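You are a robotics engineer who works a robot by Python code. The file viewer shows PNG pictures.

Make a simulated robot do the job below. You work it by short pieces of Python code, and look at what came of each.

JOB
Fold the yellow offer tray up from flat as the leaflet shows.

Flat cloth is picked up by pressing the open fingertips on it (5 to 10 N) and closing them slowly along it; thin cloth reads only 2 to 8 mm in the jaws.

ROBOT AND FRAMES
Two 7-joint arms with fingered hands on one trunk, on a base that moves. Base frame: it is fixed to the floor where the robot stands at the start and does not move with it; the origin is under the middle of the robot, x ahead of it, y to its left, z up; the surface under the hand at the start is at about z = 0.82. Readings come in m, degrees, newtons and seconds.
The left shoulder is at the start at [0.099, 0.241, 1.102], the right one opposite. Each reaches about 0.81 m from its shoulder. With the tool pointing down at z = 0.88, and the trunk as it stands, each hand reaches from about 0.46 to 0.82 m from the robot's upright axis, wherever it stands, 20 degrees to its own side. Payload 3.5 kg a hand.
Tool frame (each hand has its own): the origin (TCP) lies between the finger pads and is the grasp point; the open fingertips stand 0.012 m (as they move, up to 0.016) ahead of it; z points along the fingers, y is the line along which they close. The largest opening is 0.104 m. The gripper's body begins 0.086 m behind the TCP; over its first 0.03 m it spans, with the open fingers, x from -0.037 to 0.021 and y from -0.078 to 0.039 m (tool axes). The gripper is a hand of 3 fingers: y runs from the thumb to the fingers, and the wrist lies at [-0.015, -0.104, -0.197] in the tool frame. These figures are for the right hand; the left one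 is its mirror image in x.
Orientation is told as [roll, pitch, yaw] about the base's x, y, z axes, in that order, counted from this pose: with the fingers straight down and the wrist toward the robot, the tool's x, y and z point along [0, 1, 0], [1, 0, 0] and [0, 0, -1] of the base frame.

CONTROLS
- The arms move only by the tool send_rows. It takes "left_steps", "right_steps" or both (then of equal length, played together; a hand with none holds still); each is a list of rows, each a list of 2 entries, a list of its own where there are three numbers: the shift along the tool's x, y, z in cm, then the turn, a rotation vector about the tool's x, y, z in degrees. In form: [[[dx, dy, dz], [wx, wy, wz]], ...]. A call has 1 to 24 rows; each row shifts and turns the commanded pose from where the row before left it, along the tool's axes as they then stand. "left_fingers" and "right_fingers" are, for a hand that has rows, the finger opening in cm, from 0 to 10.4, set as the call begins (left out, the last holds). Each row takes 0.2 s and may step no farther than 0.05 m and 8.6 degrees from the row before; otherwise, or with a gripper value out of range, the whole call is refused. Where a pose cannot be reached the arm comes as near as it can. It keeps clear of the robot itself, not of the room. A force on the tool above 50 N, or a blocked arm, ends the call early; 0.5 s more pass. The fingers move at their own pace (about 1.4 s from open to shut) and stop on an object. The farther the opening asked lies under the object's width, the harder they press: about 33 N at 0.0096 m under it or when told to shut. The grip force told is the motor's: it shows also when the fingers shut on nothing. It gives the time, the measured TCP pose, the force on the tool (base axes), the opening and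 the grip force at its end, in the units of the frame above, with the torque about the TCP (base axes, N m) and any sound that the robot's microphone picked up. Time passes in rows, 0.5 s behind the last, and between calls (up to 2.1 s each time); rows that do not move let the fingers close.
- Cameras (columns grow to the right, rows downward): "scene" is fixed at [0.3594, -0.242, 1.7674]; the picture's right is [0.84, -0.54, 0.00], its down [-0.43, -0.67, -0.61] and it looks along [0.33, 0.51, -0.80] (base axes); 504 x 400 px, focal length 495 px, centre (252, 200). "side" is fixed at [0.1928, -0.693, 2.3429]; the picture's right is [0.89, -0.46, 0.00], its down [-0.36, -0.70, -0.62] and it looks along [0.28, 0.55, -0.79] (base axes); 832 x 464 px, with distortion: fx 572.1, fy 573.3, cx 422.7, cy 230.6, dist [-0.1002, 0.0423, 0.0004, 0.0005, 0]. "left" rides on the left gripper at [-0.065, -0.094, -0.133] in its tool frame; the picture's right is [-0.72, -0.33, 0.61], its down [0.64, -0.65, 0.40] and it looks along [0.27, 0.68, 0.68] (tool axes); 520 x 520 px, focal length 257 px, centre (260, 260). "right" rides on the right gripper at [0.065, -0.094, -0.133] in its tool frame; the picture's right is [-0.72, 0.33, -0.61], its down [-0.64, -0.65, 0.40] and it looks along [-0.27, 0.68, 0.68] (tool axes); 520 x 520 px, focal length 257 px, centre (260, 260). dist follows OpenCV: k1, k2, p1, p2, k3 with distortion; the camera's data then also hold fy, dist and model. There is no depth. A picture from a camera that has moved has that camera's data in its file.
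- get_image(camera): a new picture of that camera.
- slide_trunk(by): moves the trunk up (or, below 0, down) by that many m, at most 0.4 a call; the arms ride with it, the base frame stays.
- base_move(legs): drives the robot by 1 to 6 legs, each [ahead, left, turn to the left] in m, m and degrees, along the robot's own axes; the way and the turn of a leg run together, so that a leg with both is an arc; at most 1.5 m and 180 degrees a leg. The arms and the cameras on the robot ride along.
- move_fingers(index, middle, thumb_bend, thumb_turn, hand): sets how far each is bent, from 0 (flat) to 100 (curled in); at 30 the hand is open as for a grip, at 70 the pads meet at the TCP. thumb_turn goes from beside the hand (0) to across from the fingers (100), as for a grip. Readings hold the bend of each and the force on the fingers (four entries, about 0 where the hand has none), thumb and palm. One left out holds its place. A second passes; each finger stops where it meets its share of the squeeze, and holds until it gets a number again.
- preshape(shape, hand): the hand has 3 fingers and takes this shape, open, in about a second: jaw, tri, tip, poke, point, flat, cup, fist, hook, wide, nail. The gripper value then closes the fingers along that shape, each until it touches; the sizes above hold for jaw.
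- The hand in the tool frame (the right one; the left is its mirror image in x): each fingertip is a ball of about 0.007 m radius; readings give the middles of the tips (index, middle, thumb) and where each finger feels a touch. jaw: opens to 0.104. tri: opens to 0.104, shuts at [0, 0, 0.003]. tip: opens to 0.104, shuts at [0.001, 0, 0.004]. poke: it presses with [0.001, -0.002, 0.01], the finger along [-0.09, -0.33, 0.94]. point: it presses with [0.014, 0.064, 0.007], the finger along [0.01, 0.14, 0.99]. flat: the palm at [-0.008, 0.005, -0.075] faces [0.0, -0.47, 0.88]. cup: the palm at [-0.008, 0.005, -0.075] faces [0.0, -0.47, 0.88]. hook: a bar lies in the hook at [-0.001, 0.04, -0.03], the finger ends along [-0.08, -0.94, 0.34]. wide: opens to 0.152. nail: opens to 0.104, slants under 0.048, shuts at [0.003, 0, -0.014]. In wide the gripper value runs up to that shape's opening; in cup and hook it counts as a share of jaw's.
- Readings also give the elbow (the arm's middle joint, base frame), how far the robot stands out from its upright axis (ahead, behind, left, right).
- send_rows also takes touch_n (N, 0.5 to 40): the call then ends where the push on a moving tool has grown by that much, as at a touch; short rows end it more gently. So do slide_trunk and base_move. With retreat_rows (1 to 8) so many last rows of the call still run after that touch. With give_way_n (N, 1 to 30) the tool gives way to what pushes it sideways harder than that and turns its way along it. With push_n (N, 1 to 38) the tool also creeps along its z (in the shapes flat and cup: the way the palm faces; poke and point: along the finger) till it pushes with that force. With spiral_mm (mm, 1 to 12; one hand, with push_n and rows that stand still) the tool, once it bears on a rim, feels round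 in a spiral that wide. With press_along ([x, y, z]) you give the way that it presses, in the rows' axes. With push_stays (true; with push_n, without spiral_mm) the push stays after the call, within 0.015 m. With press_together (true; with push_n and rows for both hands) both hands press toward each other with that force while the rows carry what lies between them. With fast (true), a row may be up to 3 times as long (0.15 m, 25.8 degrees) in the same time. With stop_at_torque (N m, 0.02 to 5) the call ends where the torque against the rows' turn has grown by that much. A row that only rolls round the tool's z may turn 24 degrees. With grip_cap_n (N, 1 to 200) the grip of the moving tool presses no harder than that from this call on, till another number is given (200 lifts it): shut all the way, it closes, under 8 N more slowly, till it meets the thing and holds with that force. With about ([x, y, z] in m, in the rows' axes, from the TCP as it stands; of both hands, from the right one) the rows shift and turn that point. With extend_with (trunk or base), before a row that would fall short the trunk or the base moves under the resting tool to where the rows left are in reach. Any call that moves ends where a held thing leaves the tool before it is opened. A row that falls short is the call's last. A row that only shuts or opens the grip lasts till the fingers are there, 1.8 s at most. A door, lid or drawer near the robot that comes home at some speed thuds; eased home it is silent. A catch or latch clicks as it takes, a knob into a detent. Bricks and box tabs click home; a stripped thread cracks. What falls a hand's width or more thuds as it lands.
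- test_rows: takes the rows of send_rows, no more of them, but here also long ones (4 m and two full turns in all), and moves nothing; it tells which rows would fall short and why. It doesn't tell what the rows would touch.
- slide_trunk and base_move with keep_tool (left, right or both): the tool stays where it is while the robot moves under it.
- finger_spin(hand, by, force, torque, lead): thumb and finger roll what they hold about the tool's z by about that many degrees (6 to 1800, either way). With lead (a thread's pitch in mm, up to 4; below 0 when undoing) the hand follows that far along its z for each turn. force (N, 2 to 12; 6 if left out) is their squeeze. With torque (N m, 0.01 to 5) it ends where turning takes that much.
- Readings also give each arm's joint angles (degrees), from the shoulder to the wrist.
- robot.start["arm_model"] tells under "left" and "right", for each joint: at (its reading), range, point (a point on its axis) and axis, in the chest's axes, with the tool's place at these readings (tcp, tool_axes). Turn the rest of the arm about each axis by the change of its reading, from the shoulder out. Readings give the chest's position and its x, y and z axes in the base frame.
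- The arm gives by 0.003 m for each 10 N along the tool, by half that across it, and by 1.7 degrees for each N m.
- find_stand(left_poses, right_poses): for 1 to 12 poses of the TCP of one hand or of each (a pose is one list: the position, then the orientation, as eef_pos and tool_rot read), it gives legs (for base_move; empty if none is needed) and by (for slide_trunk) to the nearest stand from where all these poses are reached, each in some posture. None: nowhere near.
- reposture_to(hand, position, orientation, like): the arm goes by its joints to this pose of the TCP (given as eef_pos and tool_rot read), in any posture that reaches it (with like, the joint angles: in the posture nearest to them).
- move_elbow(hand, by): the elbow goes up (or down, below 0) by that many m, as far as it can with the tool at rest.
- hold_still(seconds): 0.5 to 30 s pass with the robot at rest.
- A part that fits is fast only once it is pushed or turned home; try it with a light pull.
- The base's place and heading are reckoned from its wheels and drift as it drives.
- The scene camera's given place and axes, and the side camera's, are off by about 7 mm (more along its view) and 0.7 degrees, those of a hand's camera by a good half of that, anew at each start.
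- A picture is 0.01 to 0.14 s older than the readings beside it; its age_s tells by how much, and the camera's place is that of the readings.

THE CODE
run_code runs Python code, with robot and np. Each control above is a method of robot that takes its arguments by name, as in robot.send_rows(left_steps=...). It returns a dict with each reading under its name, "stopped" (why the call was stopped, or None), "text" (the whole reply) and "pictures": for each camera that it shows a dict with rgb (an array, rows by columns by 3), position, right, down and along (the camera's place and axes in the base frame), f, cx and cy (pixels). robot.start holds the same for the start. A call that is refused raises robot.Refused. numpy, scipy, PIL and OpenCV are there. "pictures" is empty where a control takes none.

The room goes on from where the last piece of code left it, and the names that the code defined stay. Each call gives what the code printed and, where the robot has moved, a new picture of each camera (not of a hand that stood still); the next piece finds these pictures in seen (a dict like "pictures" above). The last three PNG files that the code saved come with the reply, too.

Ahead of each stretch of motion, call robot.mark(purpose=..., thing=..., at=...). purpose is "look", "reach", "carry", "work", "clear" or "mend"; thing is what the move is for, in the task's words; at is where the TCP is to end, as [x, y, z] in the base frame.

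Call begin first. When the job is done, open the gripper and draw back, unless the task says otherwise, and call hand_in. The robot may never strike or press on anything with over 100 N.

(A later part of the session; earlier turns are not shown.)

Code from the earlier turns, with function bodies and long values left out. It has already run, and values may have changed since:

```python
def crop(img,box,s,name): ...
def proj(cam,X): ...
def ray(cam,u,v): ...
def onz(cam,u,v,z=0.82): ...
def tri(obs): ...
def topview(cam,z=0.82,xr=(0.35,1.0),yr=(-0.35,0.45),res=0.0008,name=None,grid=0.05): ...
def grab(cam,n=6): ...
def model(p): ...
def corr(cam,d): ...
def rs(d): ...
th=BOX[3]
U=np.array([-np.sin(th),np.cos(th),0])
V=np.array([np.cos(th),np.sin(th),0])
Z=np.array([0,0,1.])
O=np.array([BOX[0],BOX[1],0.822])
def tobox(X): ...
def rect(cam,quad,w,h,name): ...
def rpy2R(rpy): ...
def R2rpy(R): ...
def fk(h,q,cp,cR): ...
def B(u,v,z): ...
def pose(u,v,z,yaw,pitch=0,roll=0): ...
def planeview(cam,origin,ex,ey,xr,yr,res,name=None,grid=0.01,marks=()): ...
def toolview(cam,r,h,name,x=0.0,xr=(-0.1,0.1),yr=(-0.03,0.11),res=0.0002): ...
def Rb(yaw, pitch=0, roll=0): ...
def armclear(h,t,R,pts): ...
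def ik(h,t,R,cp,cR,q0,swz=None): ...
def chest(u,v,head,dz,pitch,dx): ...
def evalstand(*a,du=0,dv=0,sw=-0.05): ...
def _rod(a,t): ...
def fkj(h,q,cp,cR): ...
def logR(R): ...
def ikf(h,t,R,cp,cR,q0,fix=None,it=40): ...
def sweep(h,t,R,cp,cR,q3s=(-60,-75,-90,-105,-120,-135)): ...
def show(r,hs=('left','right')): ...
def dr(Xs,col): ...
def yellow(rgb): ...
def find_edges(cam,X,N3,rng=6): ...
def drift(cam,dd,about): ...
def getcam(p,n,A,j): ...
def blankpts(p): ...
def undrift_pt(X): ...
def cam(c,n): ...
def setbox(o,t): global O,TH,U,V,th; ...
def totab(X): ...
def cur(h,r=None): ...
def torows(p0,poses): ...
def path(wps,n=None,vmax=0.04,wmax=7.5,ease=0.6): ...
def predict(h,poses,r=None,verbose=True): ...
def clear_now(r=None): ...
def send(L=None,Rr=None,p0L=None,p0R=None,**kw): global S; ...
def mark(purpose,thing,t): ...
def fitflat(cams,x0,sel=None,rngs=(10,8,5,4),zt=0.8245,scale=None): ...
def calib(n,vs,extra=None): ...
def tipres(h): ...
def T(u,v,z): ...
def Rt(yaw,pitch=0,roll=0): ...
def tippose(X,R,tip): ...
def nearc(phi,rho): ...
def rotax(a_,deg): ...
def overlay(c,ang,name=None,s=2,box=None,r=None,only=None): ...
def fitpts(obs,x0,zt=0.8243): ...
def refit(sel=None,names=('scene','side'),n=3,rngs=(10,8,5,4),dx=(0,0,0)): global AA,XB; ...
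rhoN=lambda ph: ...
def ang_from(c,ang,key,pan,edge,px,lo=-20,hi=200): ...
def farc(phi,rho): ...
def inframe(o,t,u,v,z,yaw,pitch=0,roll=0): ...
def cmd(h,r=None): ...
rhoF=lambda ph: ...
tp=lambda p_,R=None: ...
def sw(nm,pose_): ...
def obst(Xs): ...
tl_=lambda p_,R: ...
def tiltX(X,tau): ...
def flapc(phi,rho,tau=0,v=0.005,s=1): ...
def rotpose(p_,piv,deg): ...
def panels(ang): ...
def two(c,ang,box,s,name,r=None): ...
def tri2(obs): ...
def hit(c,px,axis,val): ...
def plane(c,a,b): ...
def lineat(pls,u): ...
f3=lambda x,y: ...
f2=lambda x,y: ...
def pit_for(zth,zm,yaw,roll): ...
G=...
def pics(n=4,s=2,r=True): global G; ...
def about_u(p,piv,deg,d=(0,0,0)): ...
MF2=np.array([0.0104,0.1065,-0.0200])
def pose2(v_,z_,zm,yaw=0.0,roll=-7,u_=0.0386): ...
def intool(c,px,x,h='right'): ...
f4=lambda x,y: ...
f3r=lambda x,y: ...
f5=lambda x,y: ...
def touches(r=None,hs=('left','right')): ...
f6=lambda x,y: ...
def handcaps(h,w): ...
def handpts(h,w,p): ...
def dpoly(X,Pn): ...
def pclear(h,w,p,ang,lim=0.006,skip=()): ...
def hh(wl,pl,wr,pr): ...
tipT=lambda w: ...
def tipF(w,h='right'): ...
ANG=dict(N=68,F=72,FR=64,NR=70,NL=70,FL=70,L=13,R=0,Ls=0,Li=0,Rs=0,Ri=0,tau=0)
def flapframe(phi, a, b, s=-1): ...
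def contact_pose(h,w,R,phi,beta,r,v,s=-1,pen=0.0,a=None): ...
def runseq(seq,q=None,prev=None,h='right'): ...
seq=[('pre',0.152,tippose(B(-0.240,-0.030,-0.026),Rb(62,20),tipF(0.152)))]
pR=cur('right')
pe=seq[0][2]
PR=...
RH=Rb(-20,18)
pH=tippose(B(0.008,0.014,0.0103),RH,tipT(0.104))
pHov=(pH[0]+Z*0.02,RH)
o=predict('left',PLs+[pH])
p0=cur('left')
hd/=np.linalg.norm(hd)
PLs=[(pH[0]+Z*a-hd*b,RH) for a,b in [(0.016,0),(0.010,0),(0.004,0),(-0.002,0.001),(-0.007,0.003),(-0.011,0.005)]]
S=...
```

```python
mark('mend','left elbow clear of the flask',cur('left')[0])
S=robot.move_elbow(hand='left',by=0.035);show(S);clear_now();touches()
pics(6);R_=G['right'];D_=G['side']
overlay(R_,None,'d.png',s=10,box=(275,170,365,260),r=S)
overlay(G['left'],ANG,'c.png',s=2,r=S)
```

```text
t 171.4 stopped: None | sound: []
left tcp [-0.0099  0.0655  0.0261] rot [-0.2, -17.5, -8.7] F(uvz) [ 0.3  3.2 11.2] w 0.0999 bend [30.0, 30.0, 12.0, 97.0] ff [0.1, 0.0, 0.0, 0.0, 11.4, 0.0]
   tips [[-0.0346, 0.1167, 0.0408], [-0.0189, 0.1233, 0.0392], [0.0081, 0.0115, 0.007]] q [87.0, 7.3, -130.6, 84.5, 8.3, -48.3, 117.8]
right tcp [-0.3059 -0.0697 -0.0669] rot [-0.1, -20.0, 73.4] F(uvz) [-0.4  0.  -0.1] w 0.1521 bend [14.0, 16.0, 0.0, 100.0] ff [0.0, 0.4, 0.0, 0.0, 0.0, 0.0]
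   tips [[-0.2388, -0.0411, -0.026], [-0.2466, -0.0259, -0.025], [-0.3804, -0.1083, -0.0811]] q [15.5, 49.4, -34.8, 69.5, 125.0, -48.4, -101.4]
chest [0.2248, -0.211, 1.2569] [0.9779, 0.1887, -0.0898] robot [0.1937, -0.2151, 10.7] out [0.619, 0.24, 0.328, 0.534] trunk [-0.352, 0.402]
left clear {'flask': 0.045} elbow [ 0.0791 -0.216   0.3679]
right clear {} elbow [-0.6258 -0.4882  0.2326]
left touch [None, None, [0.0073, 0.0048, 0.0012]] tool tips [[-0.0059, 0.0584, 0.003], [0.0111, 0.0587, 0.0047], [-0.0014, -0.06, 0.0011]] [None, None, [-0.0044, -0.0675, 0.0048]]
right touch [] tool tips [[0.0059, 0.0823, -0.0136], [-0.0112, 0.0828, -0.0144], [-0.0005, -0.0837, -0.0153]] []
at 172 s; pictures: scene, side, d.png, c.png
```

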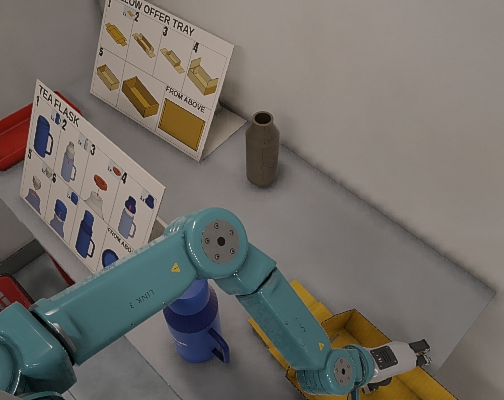

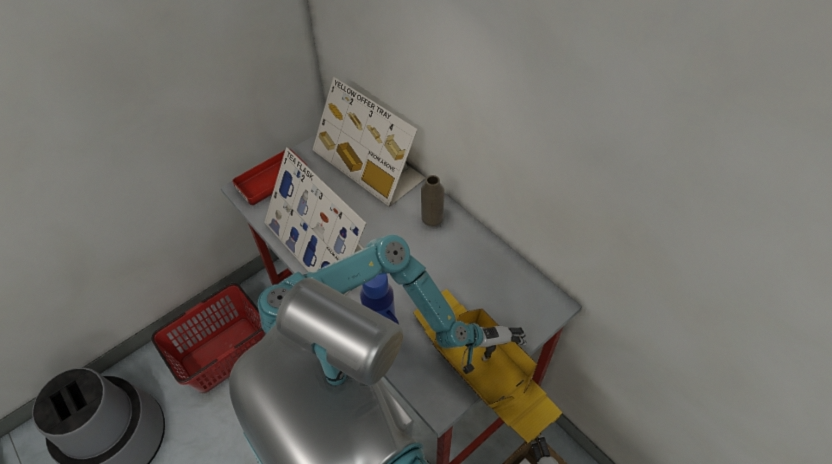

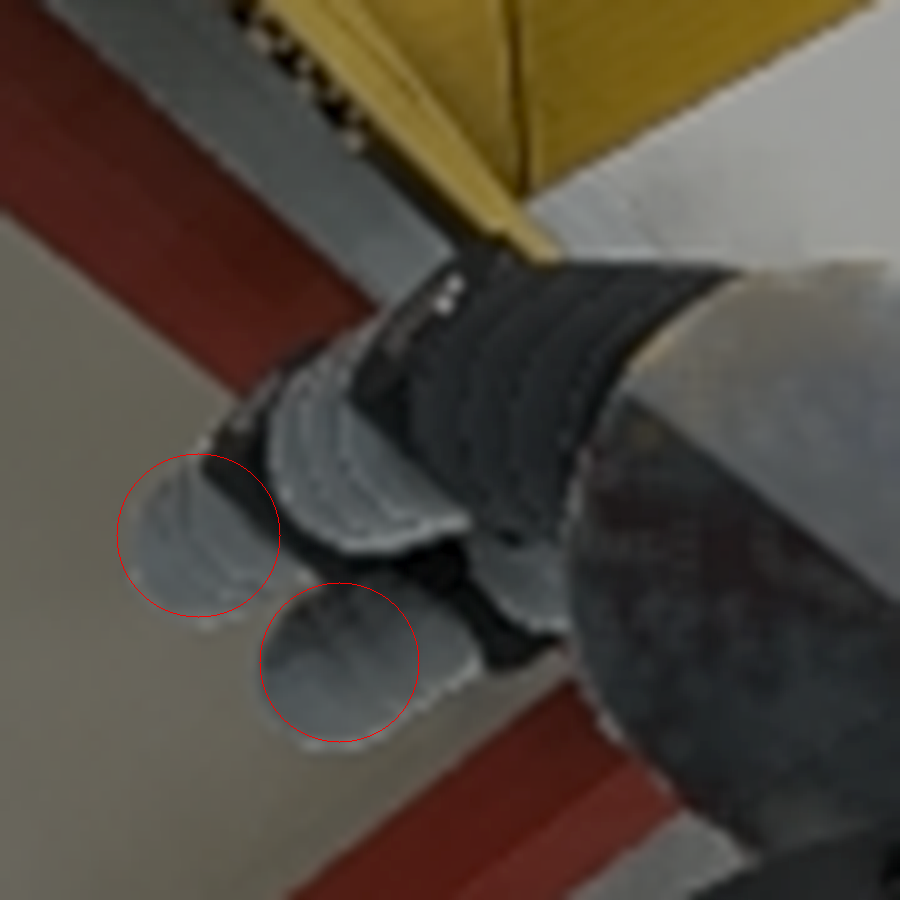

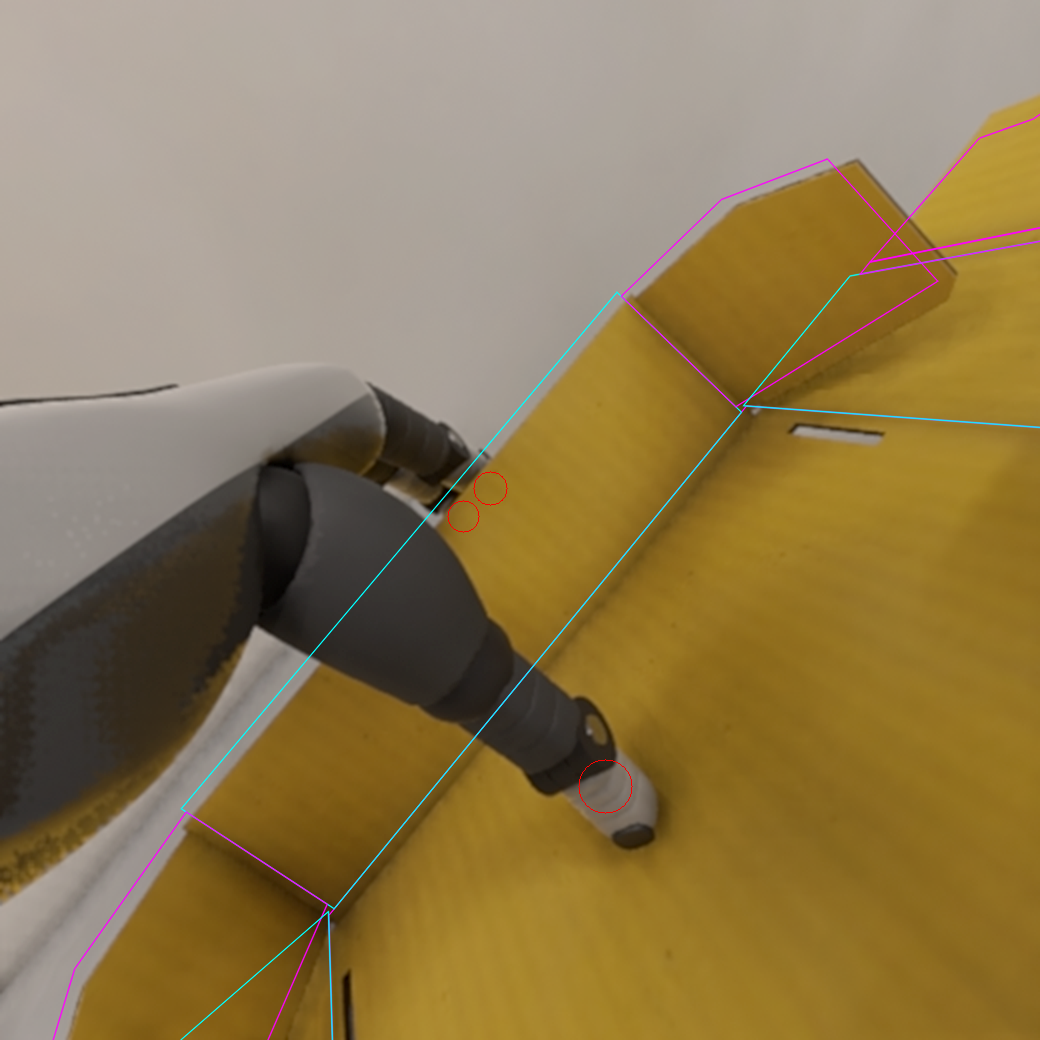

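```python
print('idx PIP',[intool(R_,(317,202),x) for x in (0.016,0.019)],'DIP',intool(R_,(275+24.5,170+41.5),0.015))
def handcaps(h,w):
    sx=1 if h=='right' else -1;W=[0,0.06,0.104,0.152];I=lambda *a:np.interp(w,W,a)
    yt=I(0.007,0.0372,0.059,0.0825);zt=I(0.004,0.004,0.0035,-0.0135)
    C={}
    for nm,x0,x1,py,pz in(('idx',0.011,0.006,I(.032,.044,.052,.066),I(-.033,-.037,-.039,-.046)),('mid',-0.013,-0.011,I(.040,.053,.064,.078),I(-.030,-.035,-.037,-.041))):
        tip=np.array([x1*sx,yt,zt]);pip=np.array([(x0+x1)/2*sx,py,pz]);mcp=np.array([x0*sx,0.024,-0.070])
        C[nm+'_tip']=(tip,tip,0.007);C[nm+'_dist']=(tip+(pip-tip)*0.25,pip,0.0085);C[nm+'_prox']=(pip,mcp,0.0100)
    tt=np.array([0,-I(.008,.0376,.060,.084),I(.003,.003,.002,-.015)]);ip=np.array([0,-I(.020,.042,.058,.073),I(-.012,-.016,-.017,-.030)]);mc=np.array([0,-I(.038,.044,.049,.054),I(-.040,-.048,-.050,-.056)]);bs=np.array([-0.003*sx,-0.035,-0.095])
    C['th_tip']=(tt,tt,0.008);C['th_dist']=(tt+(ip-tt)*.4,ip,0.0095);C['th_mid']=(ip,mc,0.0105);C['th_base']=(mc+(bs-mc)*.3,bs,0.017)
    C['body']=(np.array([-0.004*sx,0.012,-0.102]),np.array([-0.012*sx,-0.07,-0.16]),0.028)
    C['wrist']=(np.array([-0.014*sx,-0.085,-0.175]),np.array([-0.015*sx,-0.104,-0.197]),0.05)
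    C['cam']=(np.array([0.065*sx,-0.094,-0.133]),np.array([0.07*sx,-0.10,-0.145]),0.022)
    return C
def contact_pose(h,w,R,phi,beta,r,v,s=-1,pen=0.0,a=None):
    a=beta/2 if a is None else a
    H,d,n=flapframe(phi,a,beta-a,s);Hb=B(*H);db=d[0]*U+d[2]*Z;nb=n[0]*U+n[2]*Z
    p=tippose(Hb+db*r+V*v+nb*0.06,R,tipF(w,h))
    poly=np.array([Hb+V*.068,Hb+V*.066+db*.063,Hb-V*.066+db*.063,Hb-V*.068])
    for _ in range(7):
        Hp=handpts(h,w,p);g=min((dpoly(X,poly).min()-r_,k) for k,(X,r_) in Hp.items() if k[:3] in('idx','mid','bod'))
        p=(p[0]-nb*(g[0]-0.0025),R)
    return (p[0]-nb*pen,R),g[1]
pR=cur('right');print('now',pclear('right',0.152,pR,ANG,0.01))
seq=[]
for phi,psi,pit,v,r in [(1,62,20,-0.029,0.042),(8,63,20,-0.028,0.034),(20,64,18,-0.029,0.028),(33,64,15,-0.032,0.028),(46,64,11,-0.036,0.030),(59,62,7,-0.04,0.033),(70,60,4,-0.044,0.036)]:
    p,k=contact_pose('right',0.152,Rb(psi,pit),phi,0,r,v);seq.append((f'phi{phi} {k}',0.152,p))
    Hp=handpts('right',0.152,p);kn=[tobox(Hp[x][0][0]) for x in('idx_prox','mid_prox')]
    print(phi,k,'knuckle rho',[round(float(np.hypot(x[0]+0.118,x[2])),3) for x in kn],pclear('right',0.152,p,{**ANG,'R':phi},0.01))
runseq(seq)
```

```text
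idx PIP [array([ 0.016 ,  0.0625, -0.0516]), array([ 0.019 ,  0.0528, -0.0564])] DIP [ 0.015   0.0724 -0.0308]
now [('Ri', 'mid_prox', -0.0023)]
1 idx_prox knuckle rho [0.131, 0.129] [('Ri', 'mid_prox', 0.0026)]
8 idx_prox knuckle rho [0.126, 0.124] [('Ri', 'idx_prox', 0.0025)]
20 idx_prox knuckle rho [0.125, 0.122] [('Ri', 'idx_prox', 0.0026)]
33 idx_prox knuckle rho [0.128, 0.125] [('Ri', 'idx_prox', 0.0027)]
46 idx_prox knuckle rho [0.132, 0.129] [('Ri', 'idx_prox', 0.0027)]
59 idx_prox knuckle rho [0.137, 0.133] [('Ri', 'idx_prox', 0.0026)]
70 idx_dist knuckle rho [0.141, 0.137] [('Ri', 'idx_dist', 0.0023)]
phi1 idx_prox F [-0.2301 -0.029  -0.0342] th [-0.3676 -0.1049 -0.0897] [  17.   47.  -36.   68.  124.  -47. -101.] 0.0001 min q6 47 elbow [-0.45 -0.37  0.23]
phi8 idx_prox F [-0.2253 -0.028  -0.0186] th [-0.3641 -0.1015 -0.0741] [ 17.  49. -37.  72. 123. -47. -98.] 0.0 min q6 47 elbow [-0.46 -0.37  0.23]
phi20 idx_prox F [-0.22   -0.029   0.0062] th [-0.3617 -0.1009 -0.0438] [ 18.  54. -39.  80. 120. -44. -90.] 0.0 min q6 44 elbow [-0.47 -0.37  0.25]
phi33 idx_prox F [-0.2139 -0.032   0.0328] th [-0.3577 -0.1049 -0.0088] [ 20.  60. -42.  90. 115. -41. -79.] 0.0 min q6 41 elbow [-0.49 -0.37  0.28]
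phi46 idx_prox F [-0.2026 -0.036   0.0582] th [-0.3486 -0.11    0.0279] [ 25.  65. -47.  99. 106. -39. -63.] 0.0 min q6 39 elbow [-0.5  -0.36  0.3 ]
phi59 idx_prox F [-0.1852 -0.04    0.0807] th [-0.3301 -0.1199  0.0619] [ 31.  68. -51. 109.  92. -39. -43.] 0.0001 min q6 38 elbow [-0.51 -0.36  0.32]
phi70 idx_dist F [-0.1674 -0.044   0.0958] th [-0.3101 -0.1293  0.0857] [ 34.  68. -52. 116.  80. -42. -26.] 0.0 min q6 40 elbow [-0.51 -0.35  0.33]
at 172 s; pictures: none, as the robot has not moved
```

```python
wps=[pR]
for phi,psi,pit,v,r in [(1,62,20,-0.029,0.038),(8,63,20,-0.028,0.026),(20,64,18,-0.029,0.019),(33,64,15,-0.032,0.019),(46,64,11,-0.036,0.023),(59,62,7,-0.04,0.029),(70,60,4,-0.044,0.035)]:
    p,k=contact_pose('right',0.152,Rb(psi,pit),phi,0,r,v);wps.append(p);print(phi,k,tobox(p[0]+p[1]@tipF(0.152)))
PR=path(wps,vmax=0.018);o=predict('right',PR)
mark('work','right end wall of the yellow offer tray',PR[-1][0])
send(Rr=PR);show(S);touches();pics()
```

```text
1 idx_prox [-0.2262 -0.029  -0.0349]
8 idx_prox [-0.2175 -0.028  -0.0203]
20 idx_prox [-0.2116 -0.029   0.0031]
33 idx_prox [-0.2064 -0.032   0.0279]
46 idx_prox [-0.1977 -0.036   0.0531]
59 idx_prox [-0.1834 -0.04    0.0771]
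70 idx_dist [-0.167  -0.044   0.0949]
right rows 12 min clear 0.401 flask at 11 max ik err 0.0001 end q [ 34.  68. -52. 116.  81. -42. -27.] elbow [-0.6789 -0.4694  0.3255]
t 174.6 stopped: None | sound: []
left tcp [-0.0109  0.0633  0.0236] rot [-0.1, -17.7, -8.6] F(uvz) [-0.8  2.3  9.7] w 0.0997 bend [30.0, 30.0, 17.0, 97.0] ff [0.1, 0.0, 0.0, 0.1, 9.1, 0.0]
   tips [[-0.0369, 0.1154, 0.0388], [-0.0198, 0.121, 0.037], [0.0083, 0.0079, 0.0055]] q [86.2, 7.2, -130.6, 84.2, 7.5, -48.6, 118.2]
right tcp [-0.2364 -0.0843  0.0775] rot [0.0, -3.9, 70.8] F(uvz) [-1.6 -0.1 -1. ] w 0.1515 bend [15.0, 16.0, 0.0, 100.0] ff [1.1, 0.1, 0.0, 0.1, 0.1, 0.0]
   tips [[-0.1633, -0.0484, 0.0967], [-0.1716, -0.0334, 0.0975], [-0.3096, -0.1266, 0.0871]] q [35.5, 67.8, -53.5, 115.3, 80.2, -41.8, -25.8]
chest [0.2232, -0.2125, 1.2592] [0.978, 0.1886, -0.0889] robot [0.1937, -0.2151, 10.7] out [0.617, 0.24, 0.327, 0.584] trunk [-0.352, 0.402]
left touch [None, None, [0.0093, 0.0071, 0.0005]] tool tips [[-0.0069, 0.0597, 0.0031], [0.0111, 0.0587, 0.0047], [-0.0007, -0.0613, -0.0006]] [None, None, [0.0, -0.0639, 0.0039]]
right touch [[-0.1566, -0.049, 0.0999], None, None] tool tips [[0.0059, 0.0823, -0.0136], [-0.0112, 0.0828, -0.0144], [-0.0005, -0.0837, -0.0153]] [[0.0098, 0.088, -0.0165], None, None]
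at 175 s; pictures: scene, right, side, c.png, d.png
```

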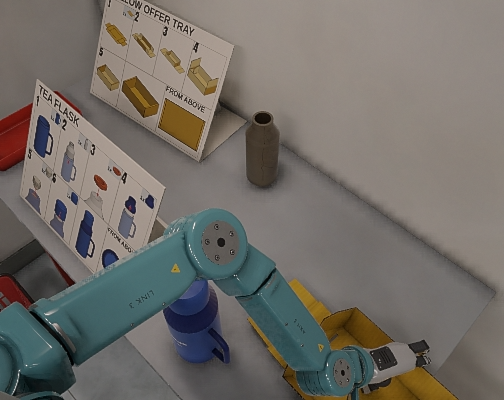

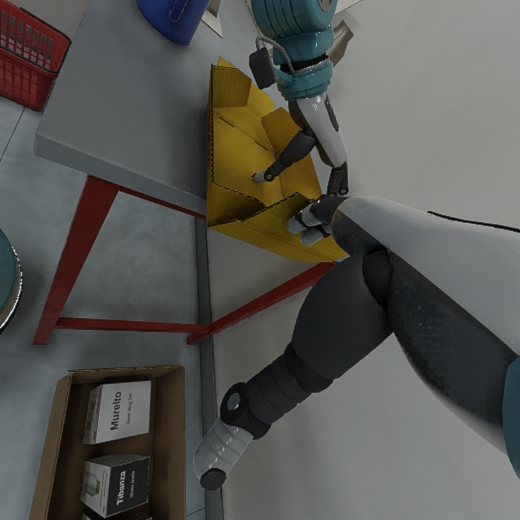

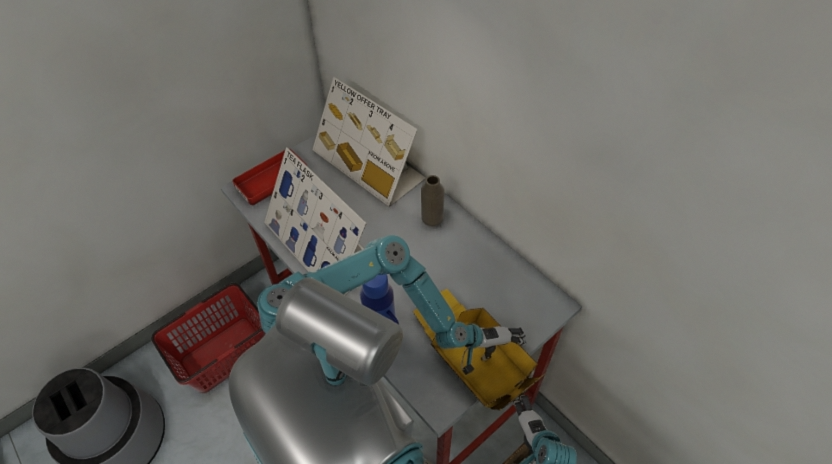

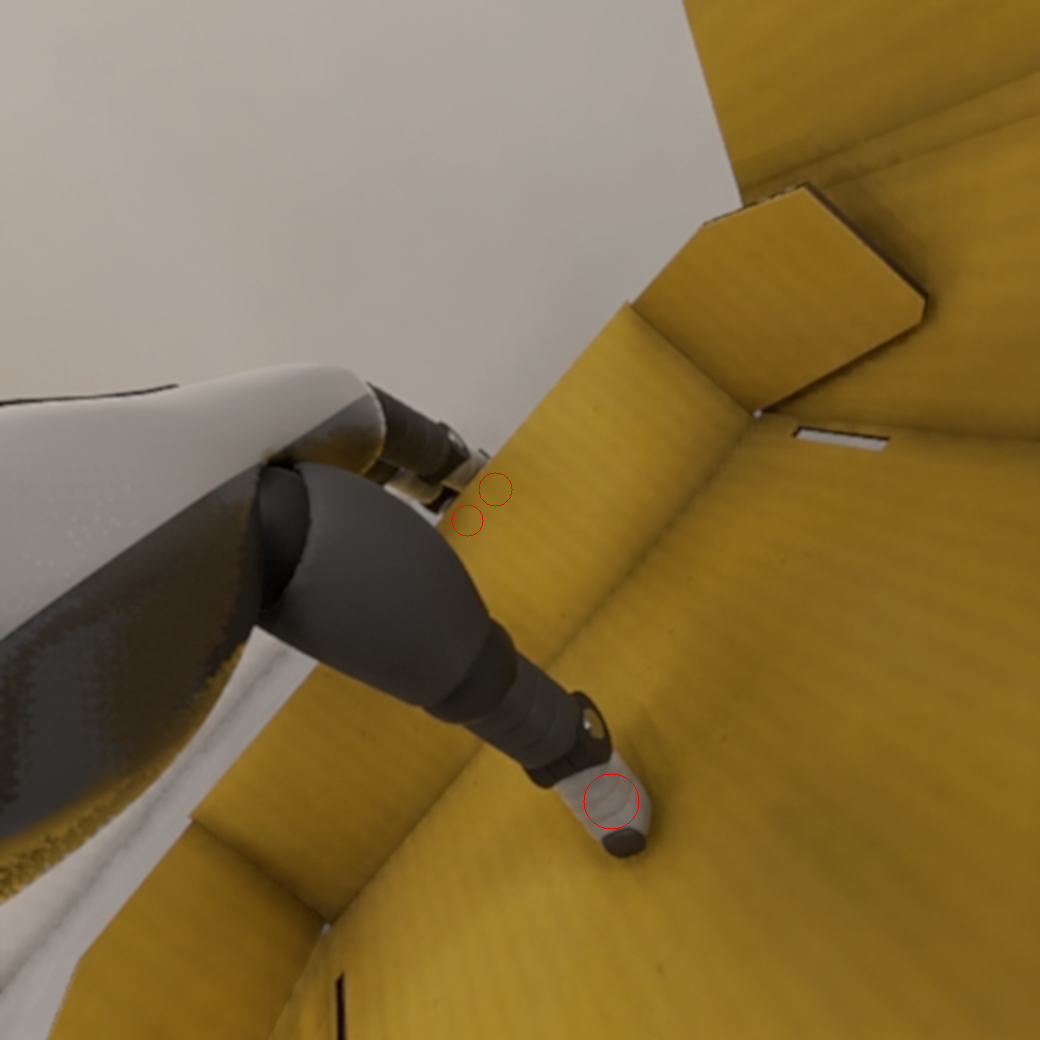

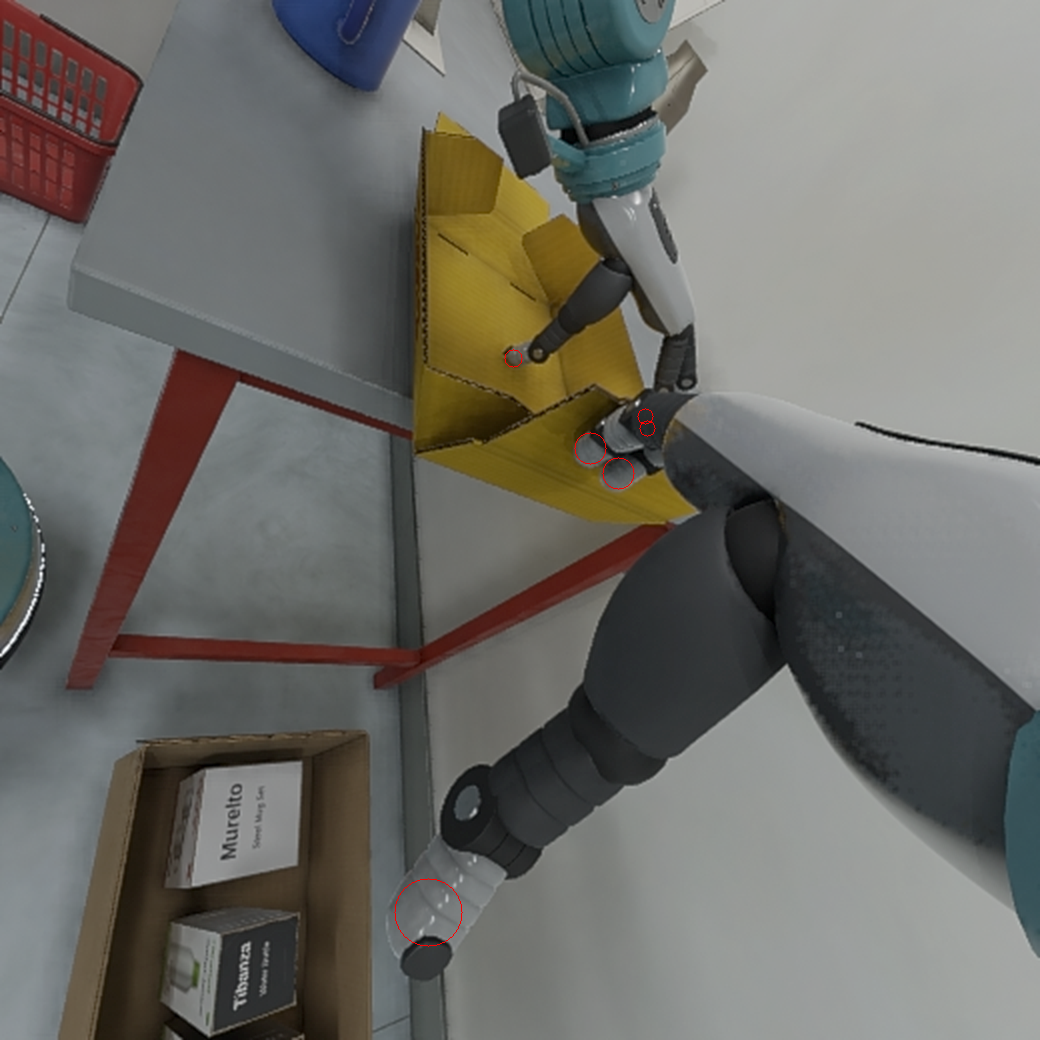

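```python
pics(6);L_,R_,D_=G['left'],G['right'],G['side']
obs=[(L_,(-0.1155,0.053),f2(799,426)),(L_,(-0.110,0.053),f2(792,437)),(L_,(-0.1155,0.0235),f2(889,438)),(L_,(-0.110,0.0235),f2(884,450)),(L_,(0.1125,0.053),f2(340,975)),(L_,(-0.117,0.0725),f2(757,412)),(L_,(0.117,0.0725),f2(327,929)),
(R_,(0.1125,-0.053),f2(439,234)),(R_,(0.1125,-0.0235),f2(467,253)),(R_,(0.1125,0.0235),f2(511,283)),(R_,(0.1125,0.053),f2(535,300)),(R_,(-0.120,-0.0735),f2(416,453))]
for c,uv,px in obs: print(uv,hit(c,px,2,0.0015))
XB=fitpts(obs,[O[0],O[1],th],zt=0.8235);O_old=O.copy();setbox([XB[0],XB[1],0.822],XB[2]);print('old origin in new',tobox(O_old))
A2={**ANG,'R':70,'FR':80,'NR':82}
two(R_,A2,(195,50,365,270),5,'d.png',S);overlay(L_,A2,'c.png',s=2,r=S);show(S);touches()
```

```text
(-0.1155, 0.053) [-0.112   0.0436  0.0015]
(-0.11, 0.053) [-0.1075  0.0429  0.0015]
(-0.1155, 0.0235) [-0.1111  0.0145  0.0015]
(-0.11, 0.0235) [-0.1071  0.0133  0.0015]
(0.1125, 0.053) [0.112  0.048  0.0015]
(-0.117, 0.0725) [-0.1162  0.0643  0.0015]
(0.117, 0.0725) [0.1175 0.0673 0.0015]
(0.1125, -0.053) [ 0.1183 -0.0521  0.0015]
(0.1125, -0.0235) [ 0.1181 -0.0246  0.0015]
(0.1125, 0.0235) [0.1175 0.0233 0.0015]
(0.1125, 0.053) [0.1161 0.0519 0.0015]
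(-0.12, -0.0735) [-0.1142 -0.0769  0.0015]
res [ 0.6 -1.3 -1.3 -0.3  1.2 -1.8 -2.8 -0.1 -1.4  0.2  0.1  1.4  0.1 -1.7
 -2.3 -0.6 -1.1  0.3 -1.4  0.2 -1.   0.2 -4.  -1.1] [-0.1809 -0.1028  0.    ] 9.88618518744134
old origin in new [-0.0027  0.0063  0.    ]
t 174.6 stopped: None | sound: []
left tcp [-0.0121  0.0698  0.0236] rot [-0.1, -17.7, -8.6] F(uvz) [-0.7  2.3  9.7] w 0.0997 bend [30.0, 30.0, 17.0, 97.0] ff [0.1, 0.0, 0.0, 0.1, 9.1, 0.0]
   tips [[-0.037, 0.1224, 0.0388], [-0.0198, 0.1277, 0.037], [0.0058, 0.014, 0.0055]] q [86.2, 7.2, -130.6, 84.2, 7.5, -48.6, 118.2]
right tcp [-0.2409 -0.0728  0.0775] rot [0.0, -3.9, 70.8] F(uvz) [-1.6 -0.1 -1. ] w 0.1515 bend [15.0, 16.0, 0.0, 100.0] ff [1.1, 0.1, 0.0, 0.1, 0.1, 0.0]
   tips [[-0.167, -0.0385, 0.0967], [-0.175, -0.0233, 0.0975], [-0.315, -0.1135, 0.0871]] q [35.5, 67.8, -53.5, 115.3, 80.2, -41.8, -25.8]
chest [0.2232, -0.2125, 1.2592] [0.978, 0.1886, -0.0889] robot [0.1937, -0.2151, 10.7] out [0.617, 0.24, 0.327, 0.584] trunk [-0.352, 0.402]
left touch [None, None, [0.0068, 0.0132, 0.0005]] tool tips [[-0.0069, 0.0597, 0.0031], [0.0111, 0.0587, 0.0047], [-0.0007, -0.0613, -0.0006]] [None, None, [0.0, -0.0639, 0.0039]]
right touch [[-0.1604, -0.0392, 0.0999], None, None] tool tips [[0.0059, 0.0823, -0.0136], [-0.0112, 0.0828, -0.0144], [-0.0005, -0.0837, -0.0153]] [[0.0098, 0.088, -0.0165], None, None]
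at 175 s; pictures: d.png, c.png
```

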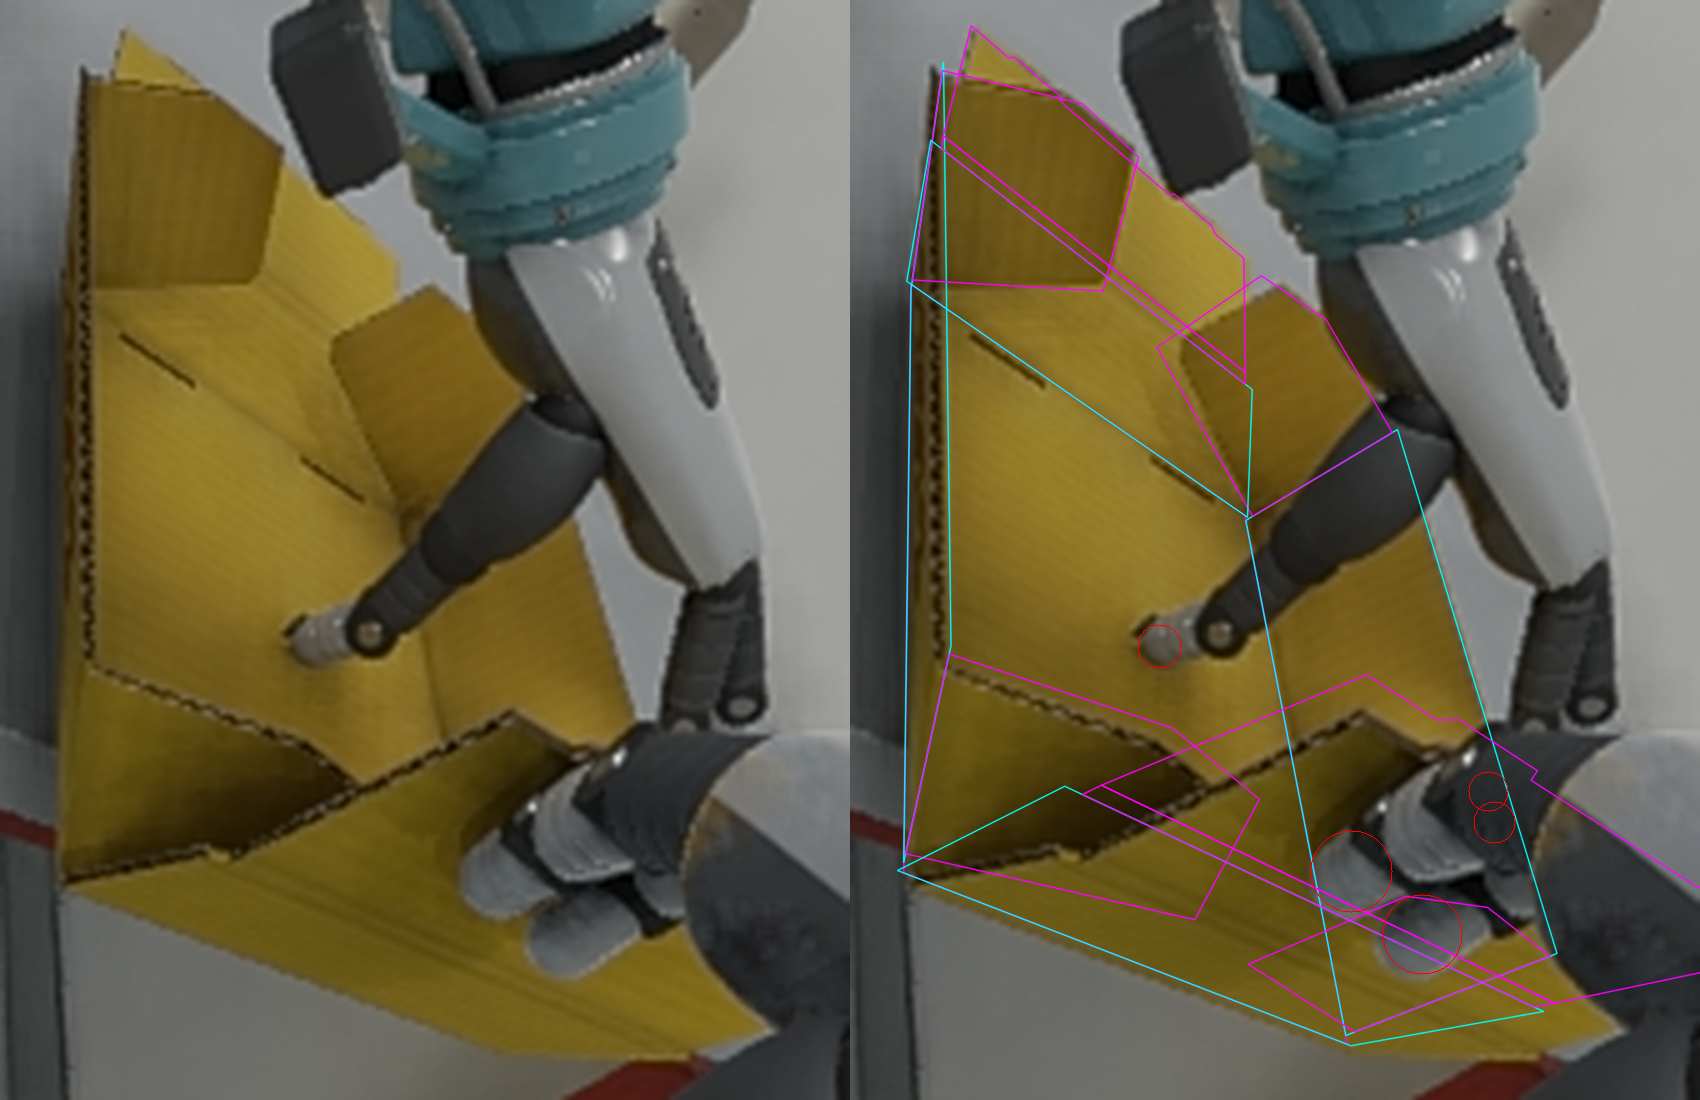

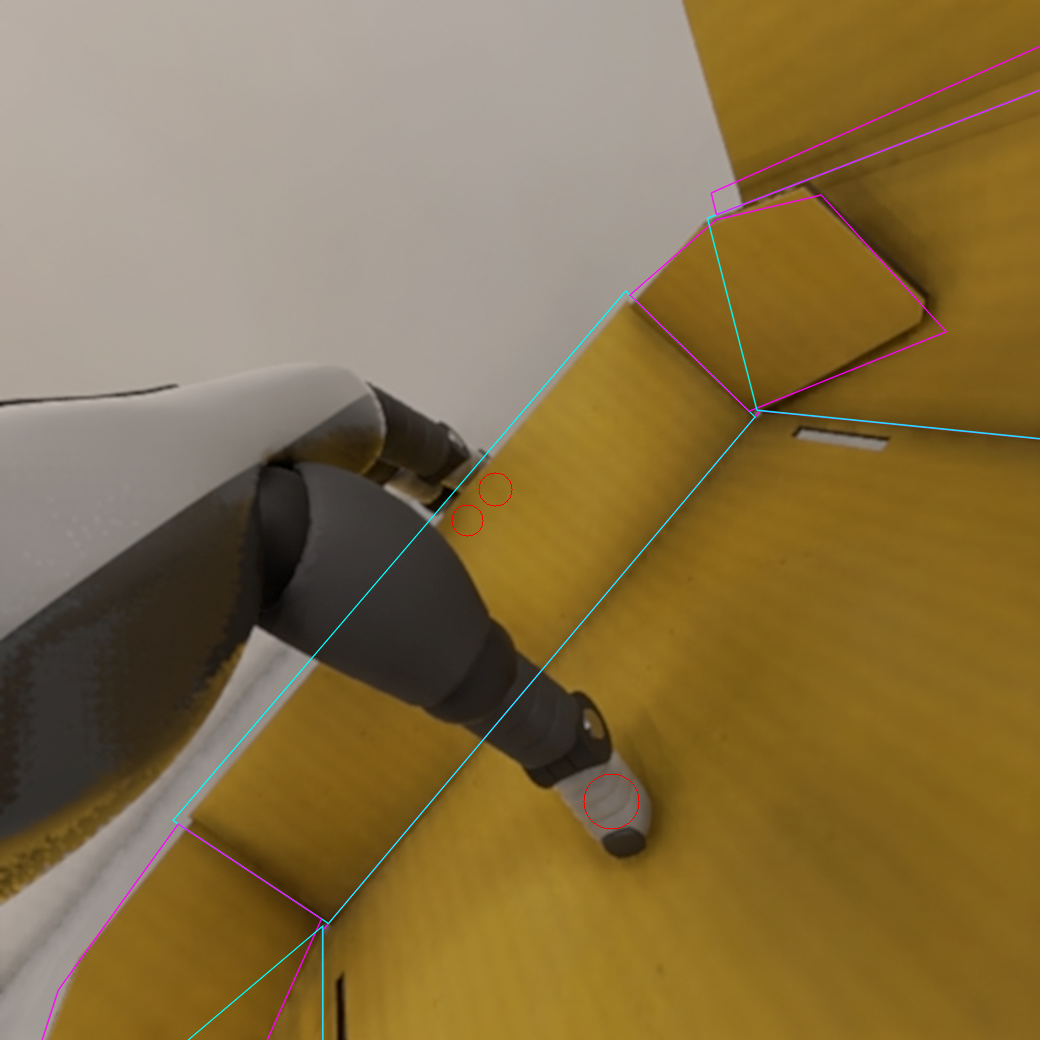

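```python
f5r=lambda x,y:(195+x/5,50+y/5)
print('outer top near',hit(R_,f5r(210,850),1,-0.0735),'inner root',hit(R_,f5r(236,855),1,-0.069),'inner corner',hit(R_,f5r(513,711),1,-0.066),'base',hit(R_,f5r(64,882),1,-0.0735))
pR=cur('right');n=8
seq=[];PR=[]
for i in range(n):
    x=(i+1)/n;x=x-0.3*np.sin(2*np.pi*x)/(2*np.pi);w=max(0.07,0.152-0.074*((i+1)*0.2+0.15))
    phi=60+(89-60)*x;be=18+(30-18)*x;psi=61+(27-61)*x;pit=4+(13-4)*x;v=-0.031+(-0.046+0.031)*x;r=0.034
    p,k=contact_pose('right',w,Rb(psi,pit),phi,be,r,v);PR.append(p);seq.append((f'w{w:.3f} phi{phi:.0f} {k}',w,p))
runseq(seq)
print(np.round(np.array(torows(pR,PR)).reshape(-1,6),1))
print(pclear('right',0.07,PR[-1],{**ANG,'R':89,'Rs':15,'Ri':15,'NR':90,'FR':90},0.02),hh(0.1,cur('left'),0.07,PR[-1]))
print(robot.test_rows(right_steps=torows(pR,PR))['text'][:200])
```

```text
outer top near [-0.1537 -0.0735  0.0615] inner root [-0.154  -0.069   0.0631] inner corner [-0.1687 -0.066   0.1245] base [-0.1268 -0.0735  0.0105]
w0.126 phi63 idx_dist F [-0.1678 -0.0324  0.0952] th [-0.2855 -0.1092  0.0849] [ 36.  67. -53. 118.  74. -42. -16.] 0.0 min q6 42 elbow [-0.52 -0.33  0.32]
w0.111 phi66 idx_tip F [-0.162  -0.034   0.0983] th [-0.2625 -0.1097  0.087 ] [ 35.  66. -53. 122.  65. -42.  -6.] 0.0 min q6 42 elbow [-0.52 -0.33  0.32]
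w0.096 phi70 idx_tip F [-0.1546 -0.0361  0.1016] th [-0.2371 -0.1101  0.0892] [ 33.  64. -51. 126.  55. -43.   7.] 0.0 min q6 42 elbow [-0.51 -0.33  0.31]
w0.082 phi74 idx_tip F [-0.1457 -0.0385  0.1046] th [-0.2104 -0.1091  0.0916] [ 30.  61. -49. 129.  43. -47.  19.] 0.0 min q6 45 elbow [-0.5  -0.33  0.29]
w0.070 phi79 idx_tip F [-0.1364 -0.0409  0.1068] th [-0.1867 -0.1079  0.0933] [ 27.  57. -48. 132.  32. -52.  28.] 0.0 min q6 50 elbow [-0.49 -0.33  0.27]
w0.070 phi83 idx_tip F [-0.1279 -0.043   0.108 ] th [-0.1723 -0.1136  0.0926] [ 24.  53. -47. 134.  24. -57.  35.] 0.0 min q6 55 elbow [-0.48 -0.33  0.25]
w0.070 phi86 idx_tip F [-0.121  -0.0446  0.1084] th [-0.1606 -0.1178  0.0916] [ 22.  50. -47. 136.  17. -61.  39.] 0.0 min q6 59 elbow [-0.47 -0.34  0.24]
w0.070 phi89 idx_tip F [-0.1153 -0.046   0.1084] th [-0.1507 -0.121   0.0904] [ 20.  47. -48. 136.  11. -65.  42.] 0.0 min q6 63 elbow [-0.45 -0.34  0.22]
[[ 0.6  1.5 -0.7 -0.9 -0.2  3. ]
 [ 0.9  1.2 -0.7 -1.  -0.4  3.8]
 [ 1.1  1.3 -0.4 -1.3 -0.5  4.7]
 [ 1.2  1.3 -0.1 -1.4 -0.7  5.3]
 [ 1.2  1.1 -0.  -1.4 -0.9  5.3]
 [ 1.1  0.4  0.  -1.3 -0.9  4.6]
 [ 0.9  0.3  0.1 -1.  -0.8  3.7]
 [ 0.8  0.2  0.1 -0.8 -0.7  3. ]]
[('Ri', 'idx_tip', 0.0005)] (0.048, 'cam', 'idx_dist')
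every row is in reach
right fingertips at the last pose, as now bent (base frame): [[0.654, -0.218, 0.955], [0.665, -0.231, 0.955], [0.53, -0.32, 0.919]]
at 175 s; pictures: scene, side
```

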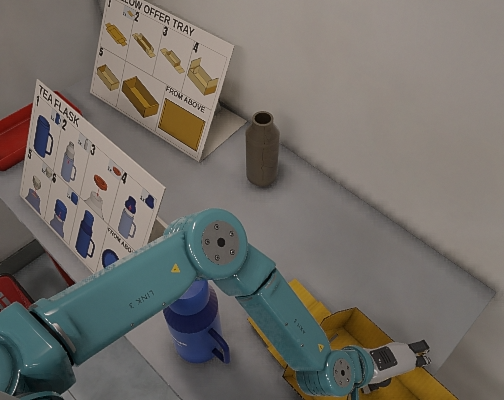

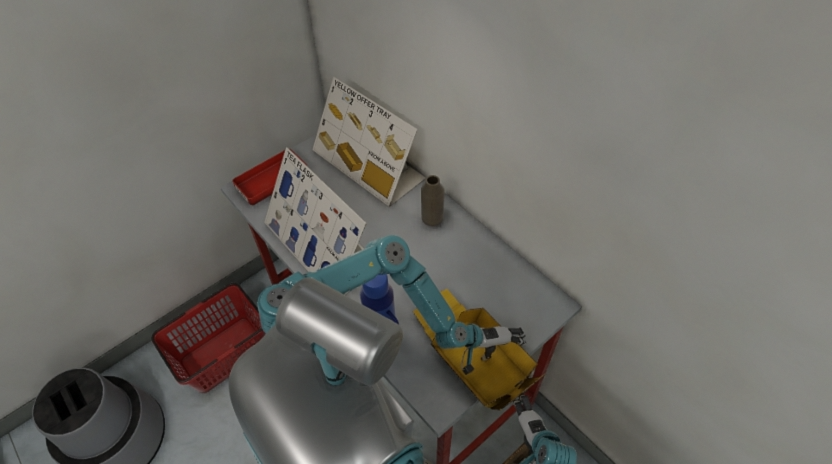

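```python
PR=[]
for i in range(n):
    x=(i+1)/n;x=x-0.3*np.sin(2*np.pi*x)/(2*np.pi);w=max(0.07,0.152-0.074*((i+1)*0.2+0.15))
    p,k=contact_pose('right',w,Rb(61-34*x,4+9*x),60+29*x,18+12*x,0.033-0.003*x,-0.031-0.015*x);PR.append(p)
mark('work','right end wall of the yellow offer tray',PR[-1][0])
send(Rr=PR,right_fingers=7.0);show(S);touches();pics()
```

```text
t 176.7 stopped: None | sound: []
left tcp [-0.0117  0.0697  0.0234] rot [-0.1, -17.7, -8.7] F(uvz) [-0.   1.8  8.8] w 0.0997 bend [30.0, 30.0, 18.0, 97.0] ff [0.1, 0.0, 0.1, 0.1, 9.0, 0.0]
   tips [[-0.0367, 0.1223, 0.0386], [-0.0195, 0.1276, 0.0368], [0.0076, 0.0119, 0.0066]] q [86.2, 7.2, -130.7, 84.2, 7.5, -48.6, 118.2]
right tcp [-0.1351 -0.0851  0.0986] rot [0.3, -13.0, 36.6] F(uvz) [-1.5  1.2  0.8] w 0.0716 bend [44.0, 44.0, 42.0, 99.0] ff [1.3, 0.0, 0.0, 0.0, 0.0, 0.0]
   tips [[-0.1113, -0.0514, 0.1023], [-0.1269, -0.0446, 0.1036], [-0.153, -0.1223, 0.086]] q [18.5, 46.8, -46.6, 136.0, 11.2, -63.7, 41.6]
chest [0.2232, -0.2123, 1.2592] [0.978, 0.1887, -0.089] robot [0.1937, -0.2151, 10.7] out [0.617, 0.24, 0.328, 0.52] trunk [-0.352, 0.402]
left touch [None, None, [0.0073, 0.0124, 0.0017]] tool tips [[-0.0069, 0.0597, 0.0031], [0.0111, 0.0587, 0.0047], [-0.0001, -0.0632, -0.0025]] [None, None, [-0.0002, -0.0642, 0.0023]]
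right touch [[-0.1057, -0.0483, 0.0973], None, None] tool tips [[0.0061, 0.0406, 0.0056], [-0.0109, 0.04, 0.004], [0.0007, -0.043, 0.003]] [[0.0096, 0.0446, 0.0117], None, None]
at 177 s; pictures: scene, right, side, c.png, d.png
```

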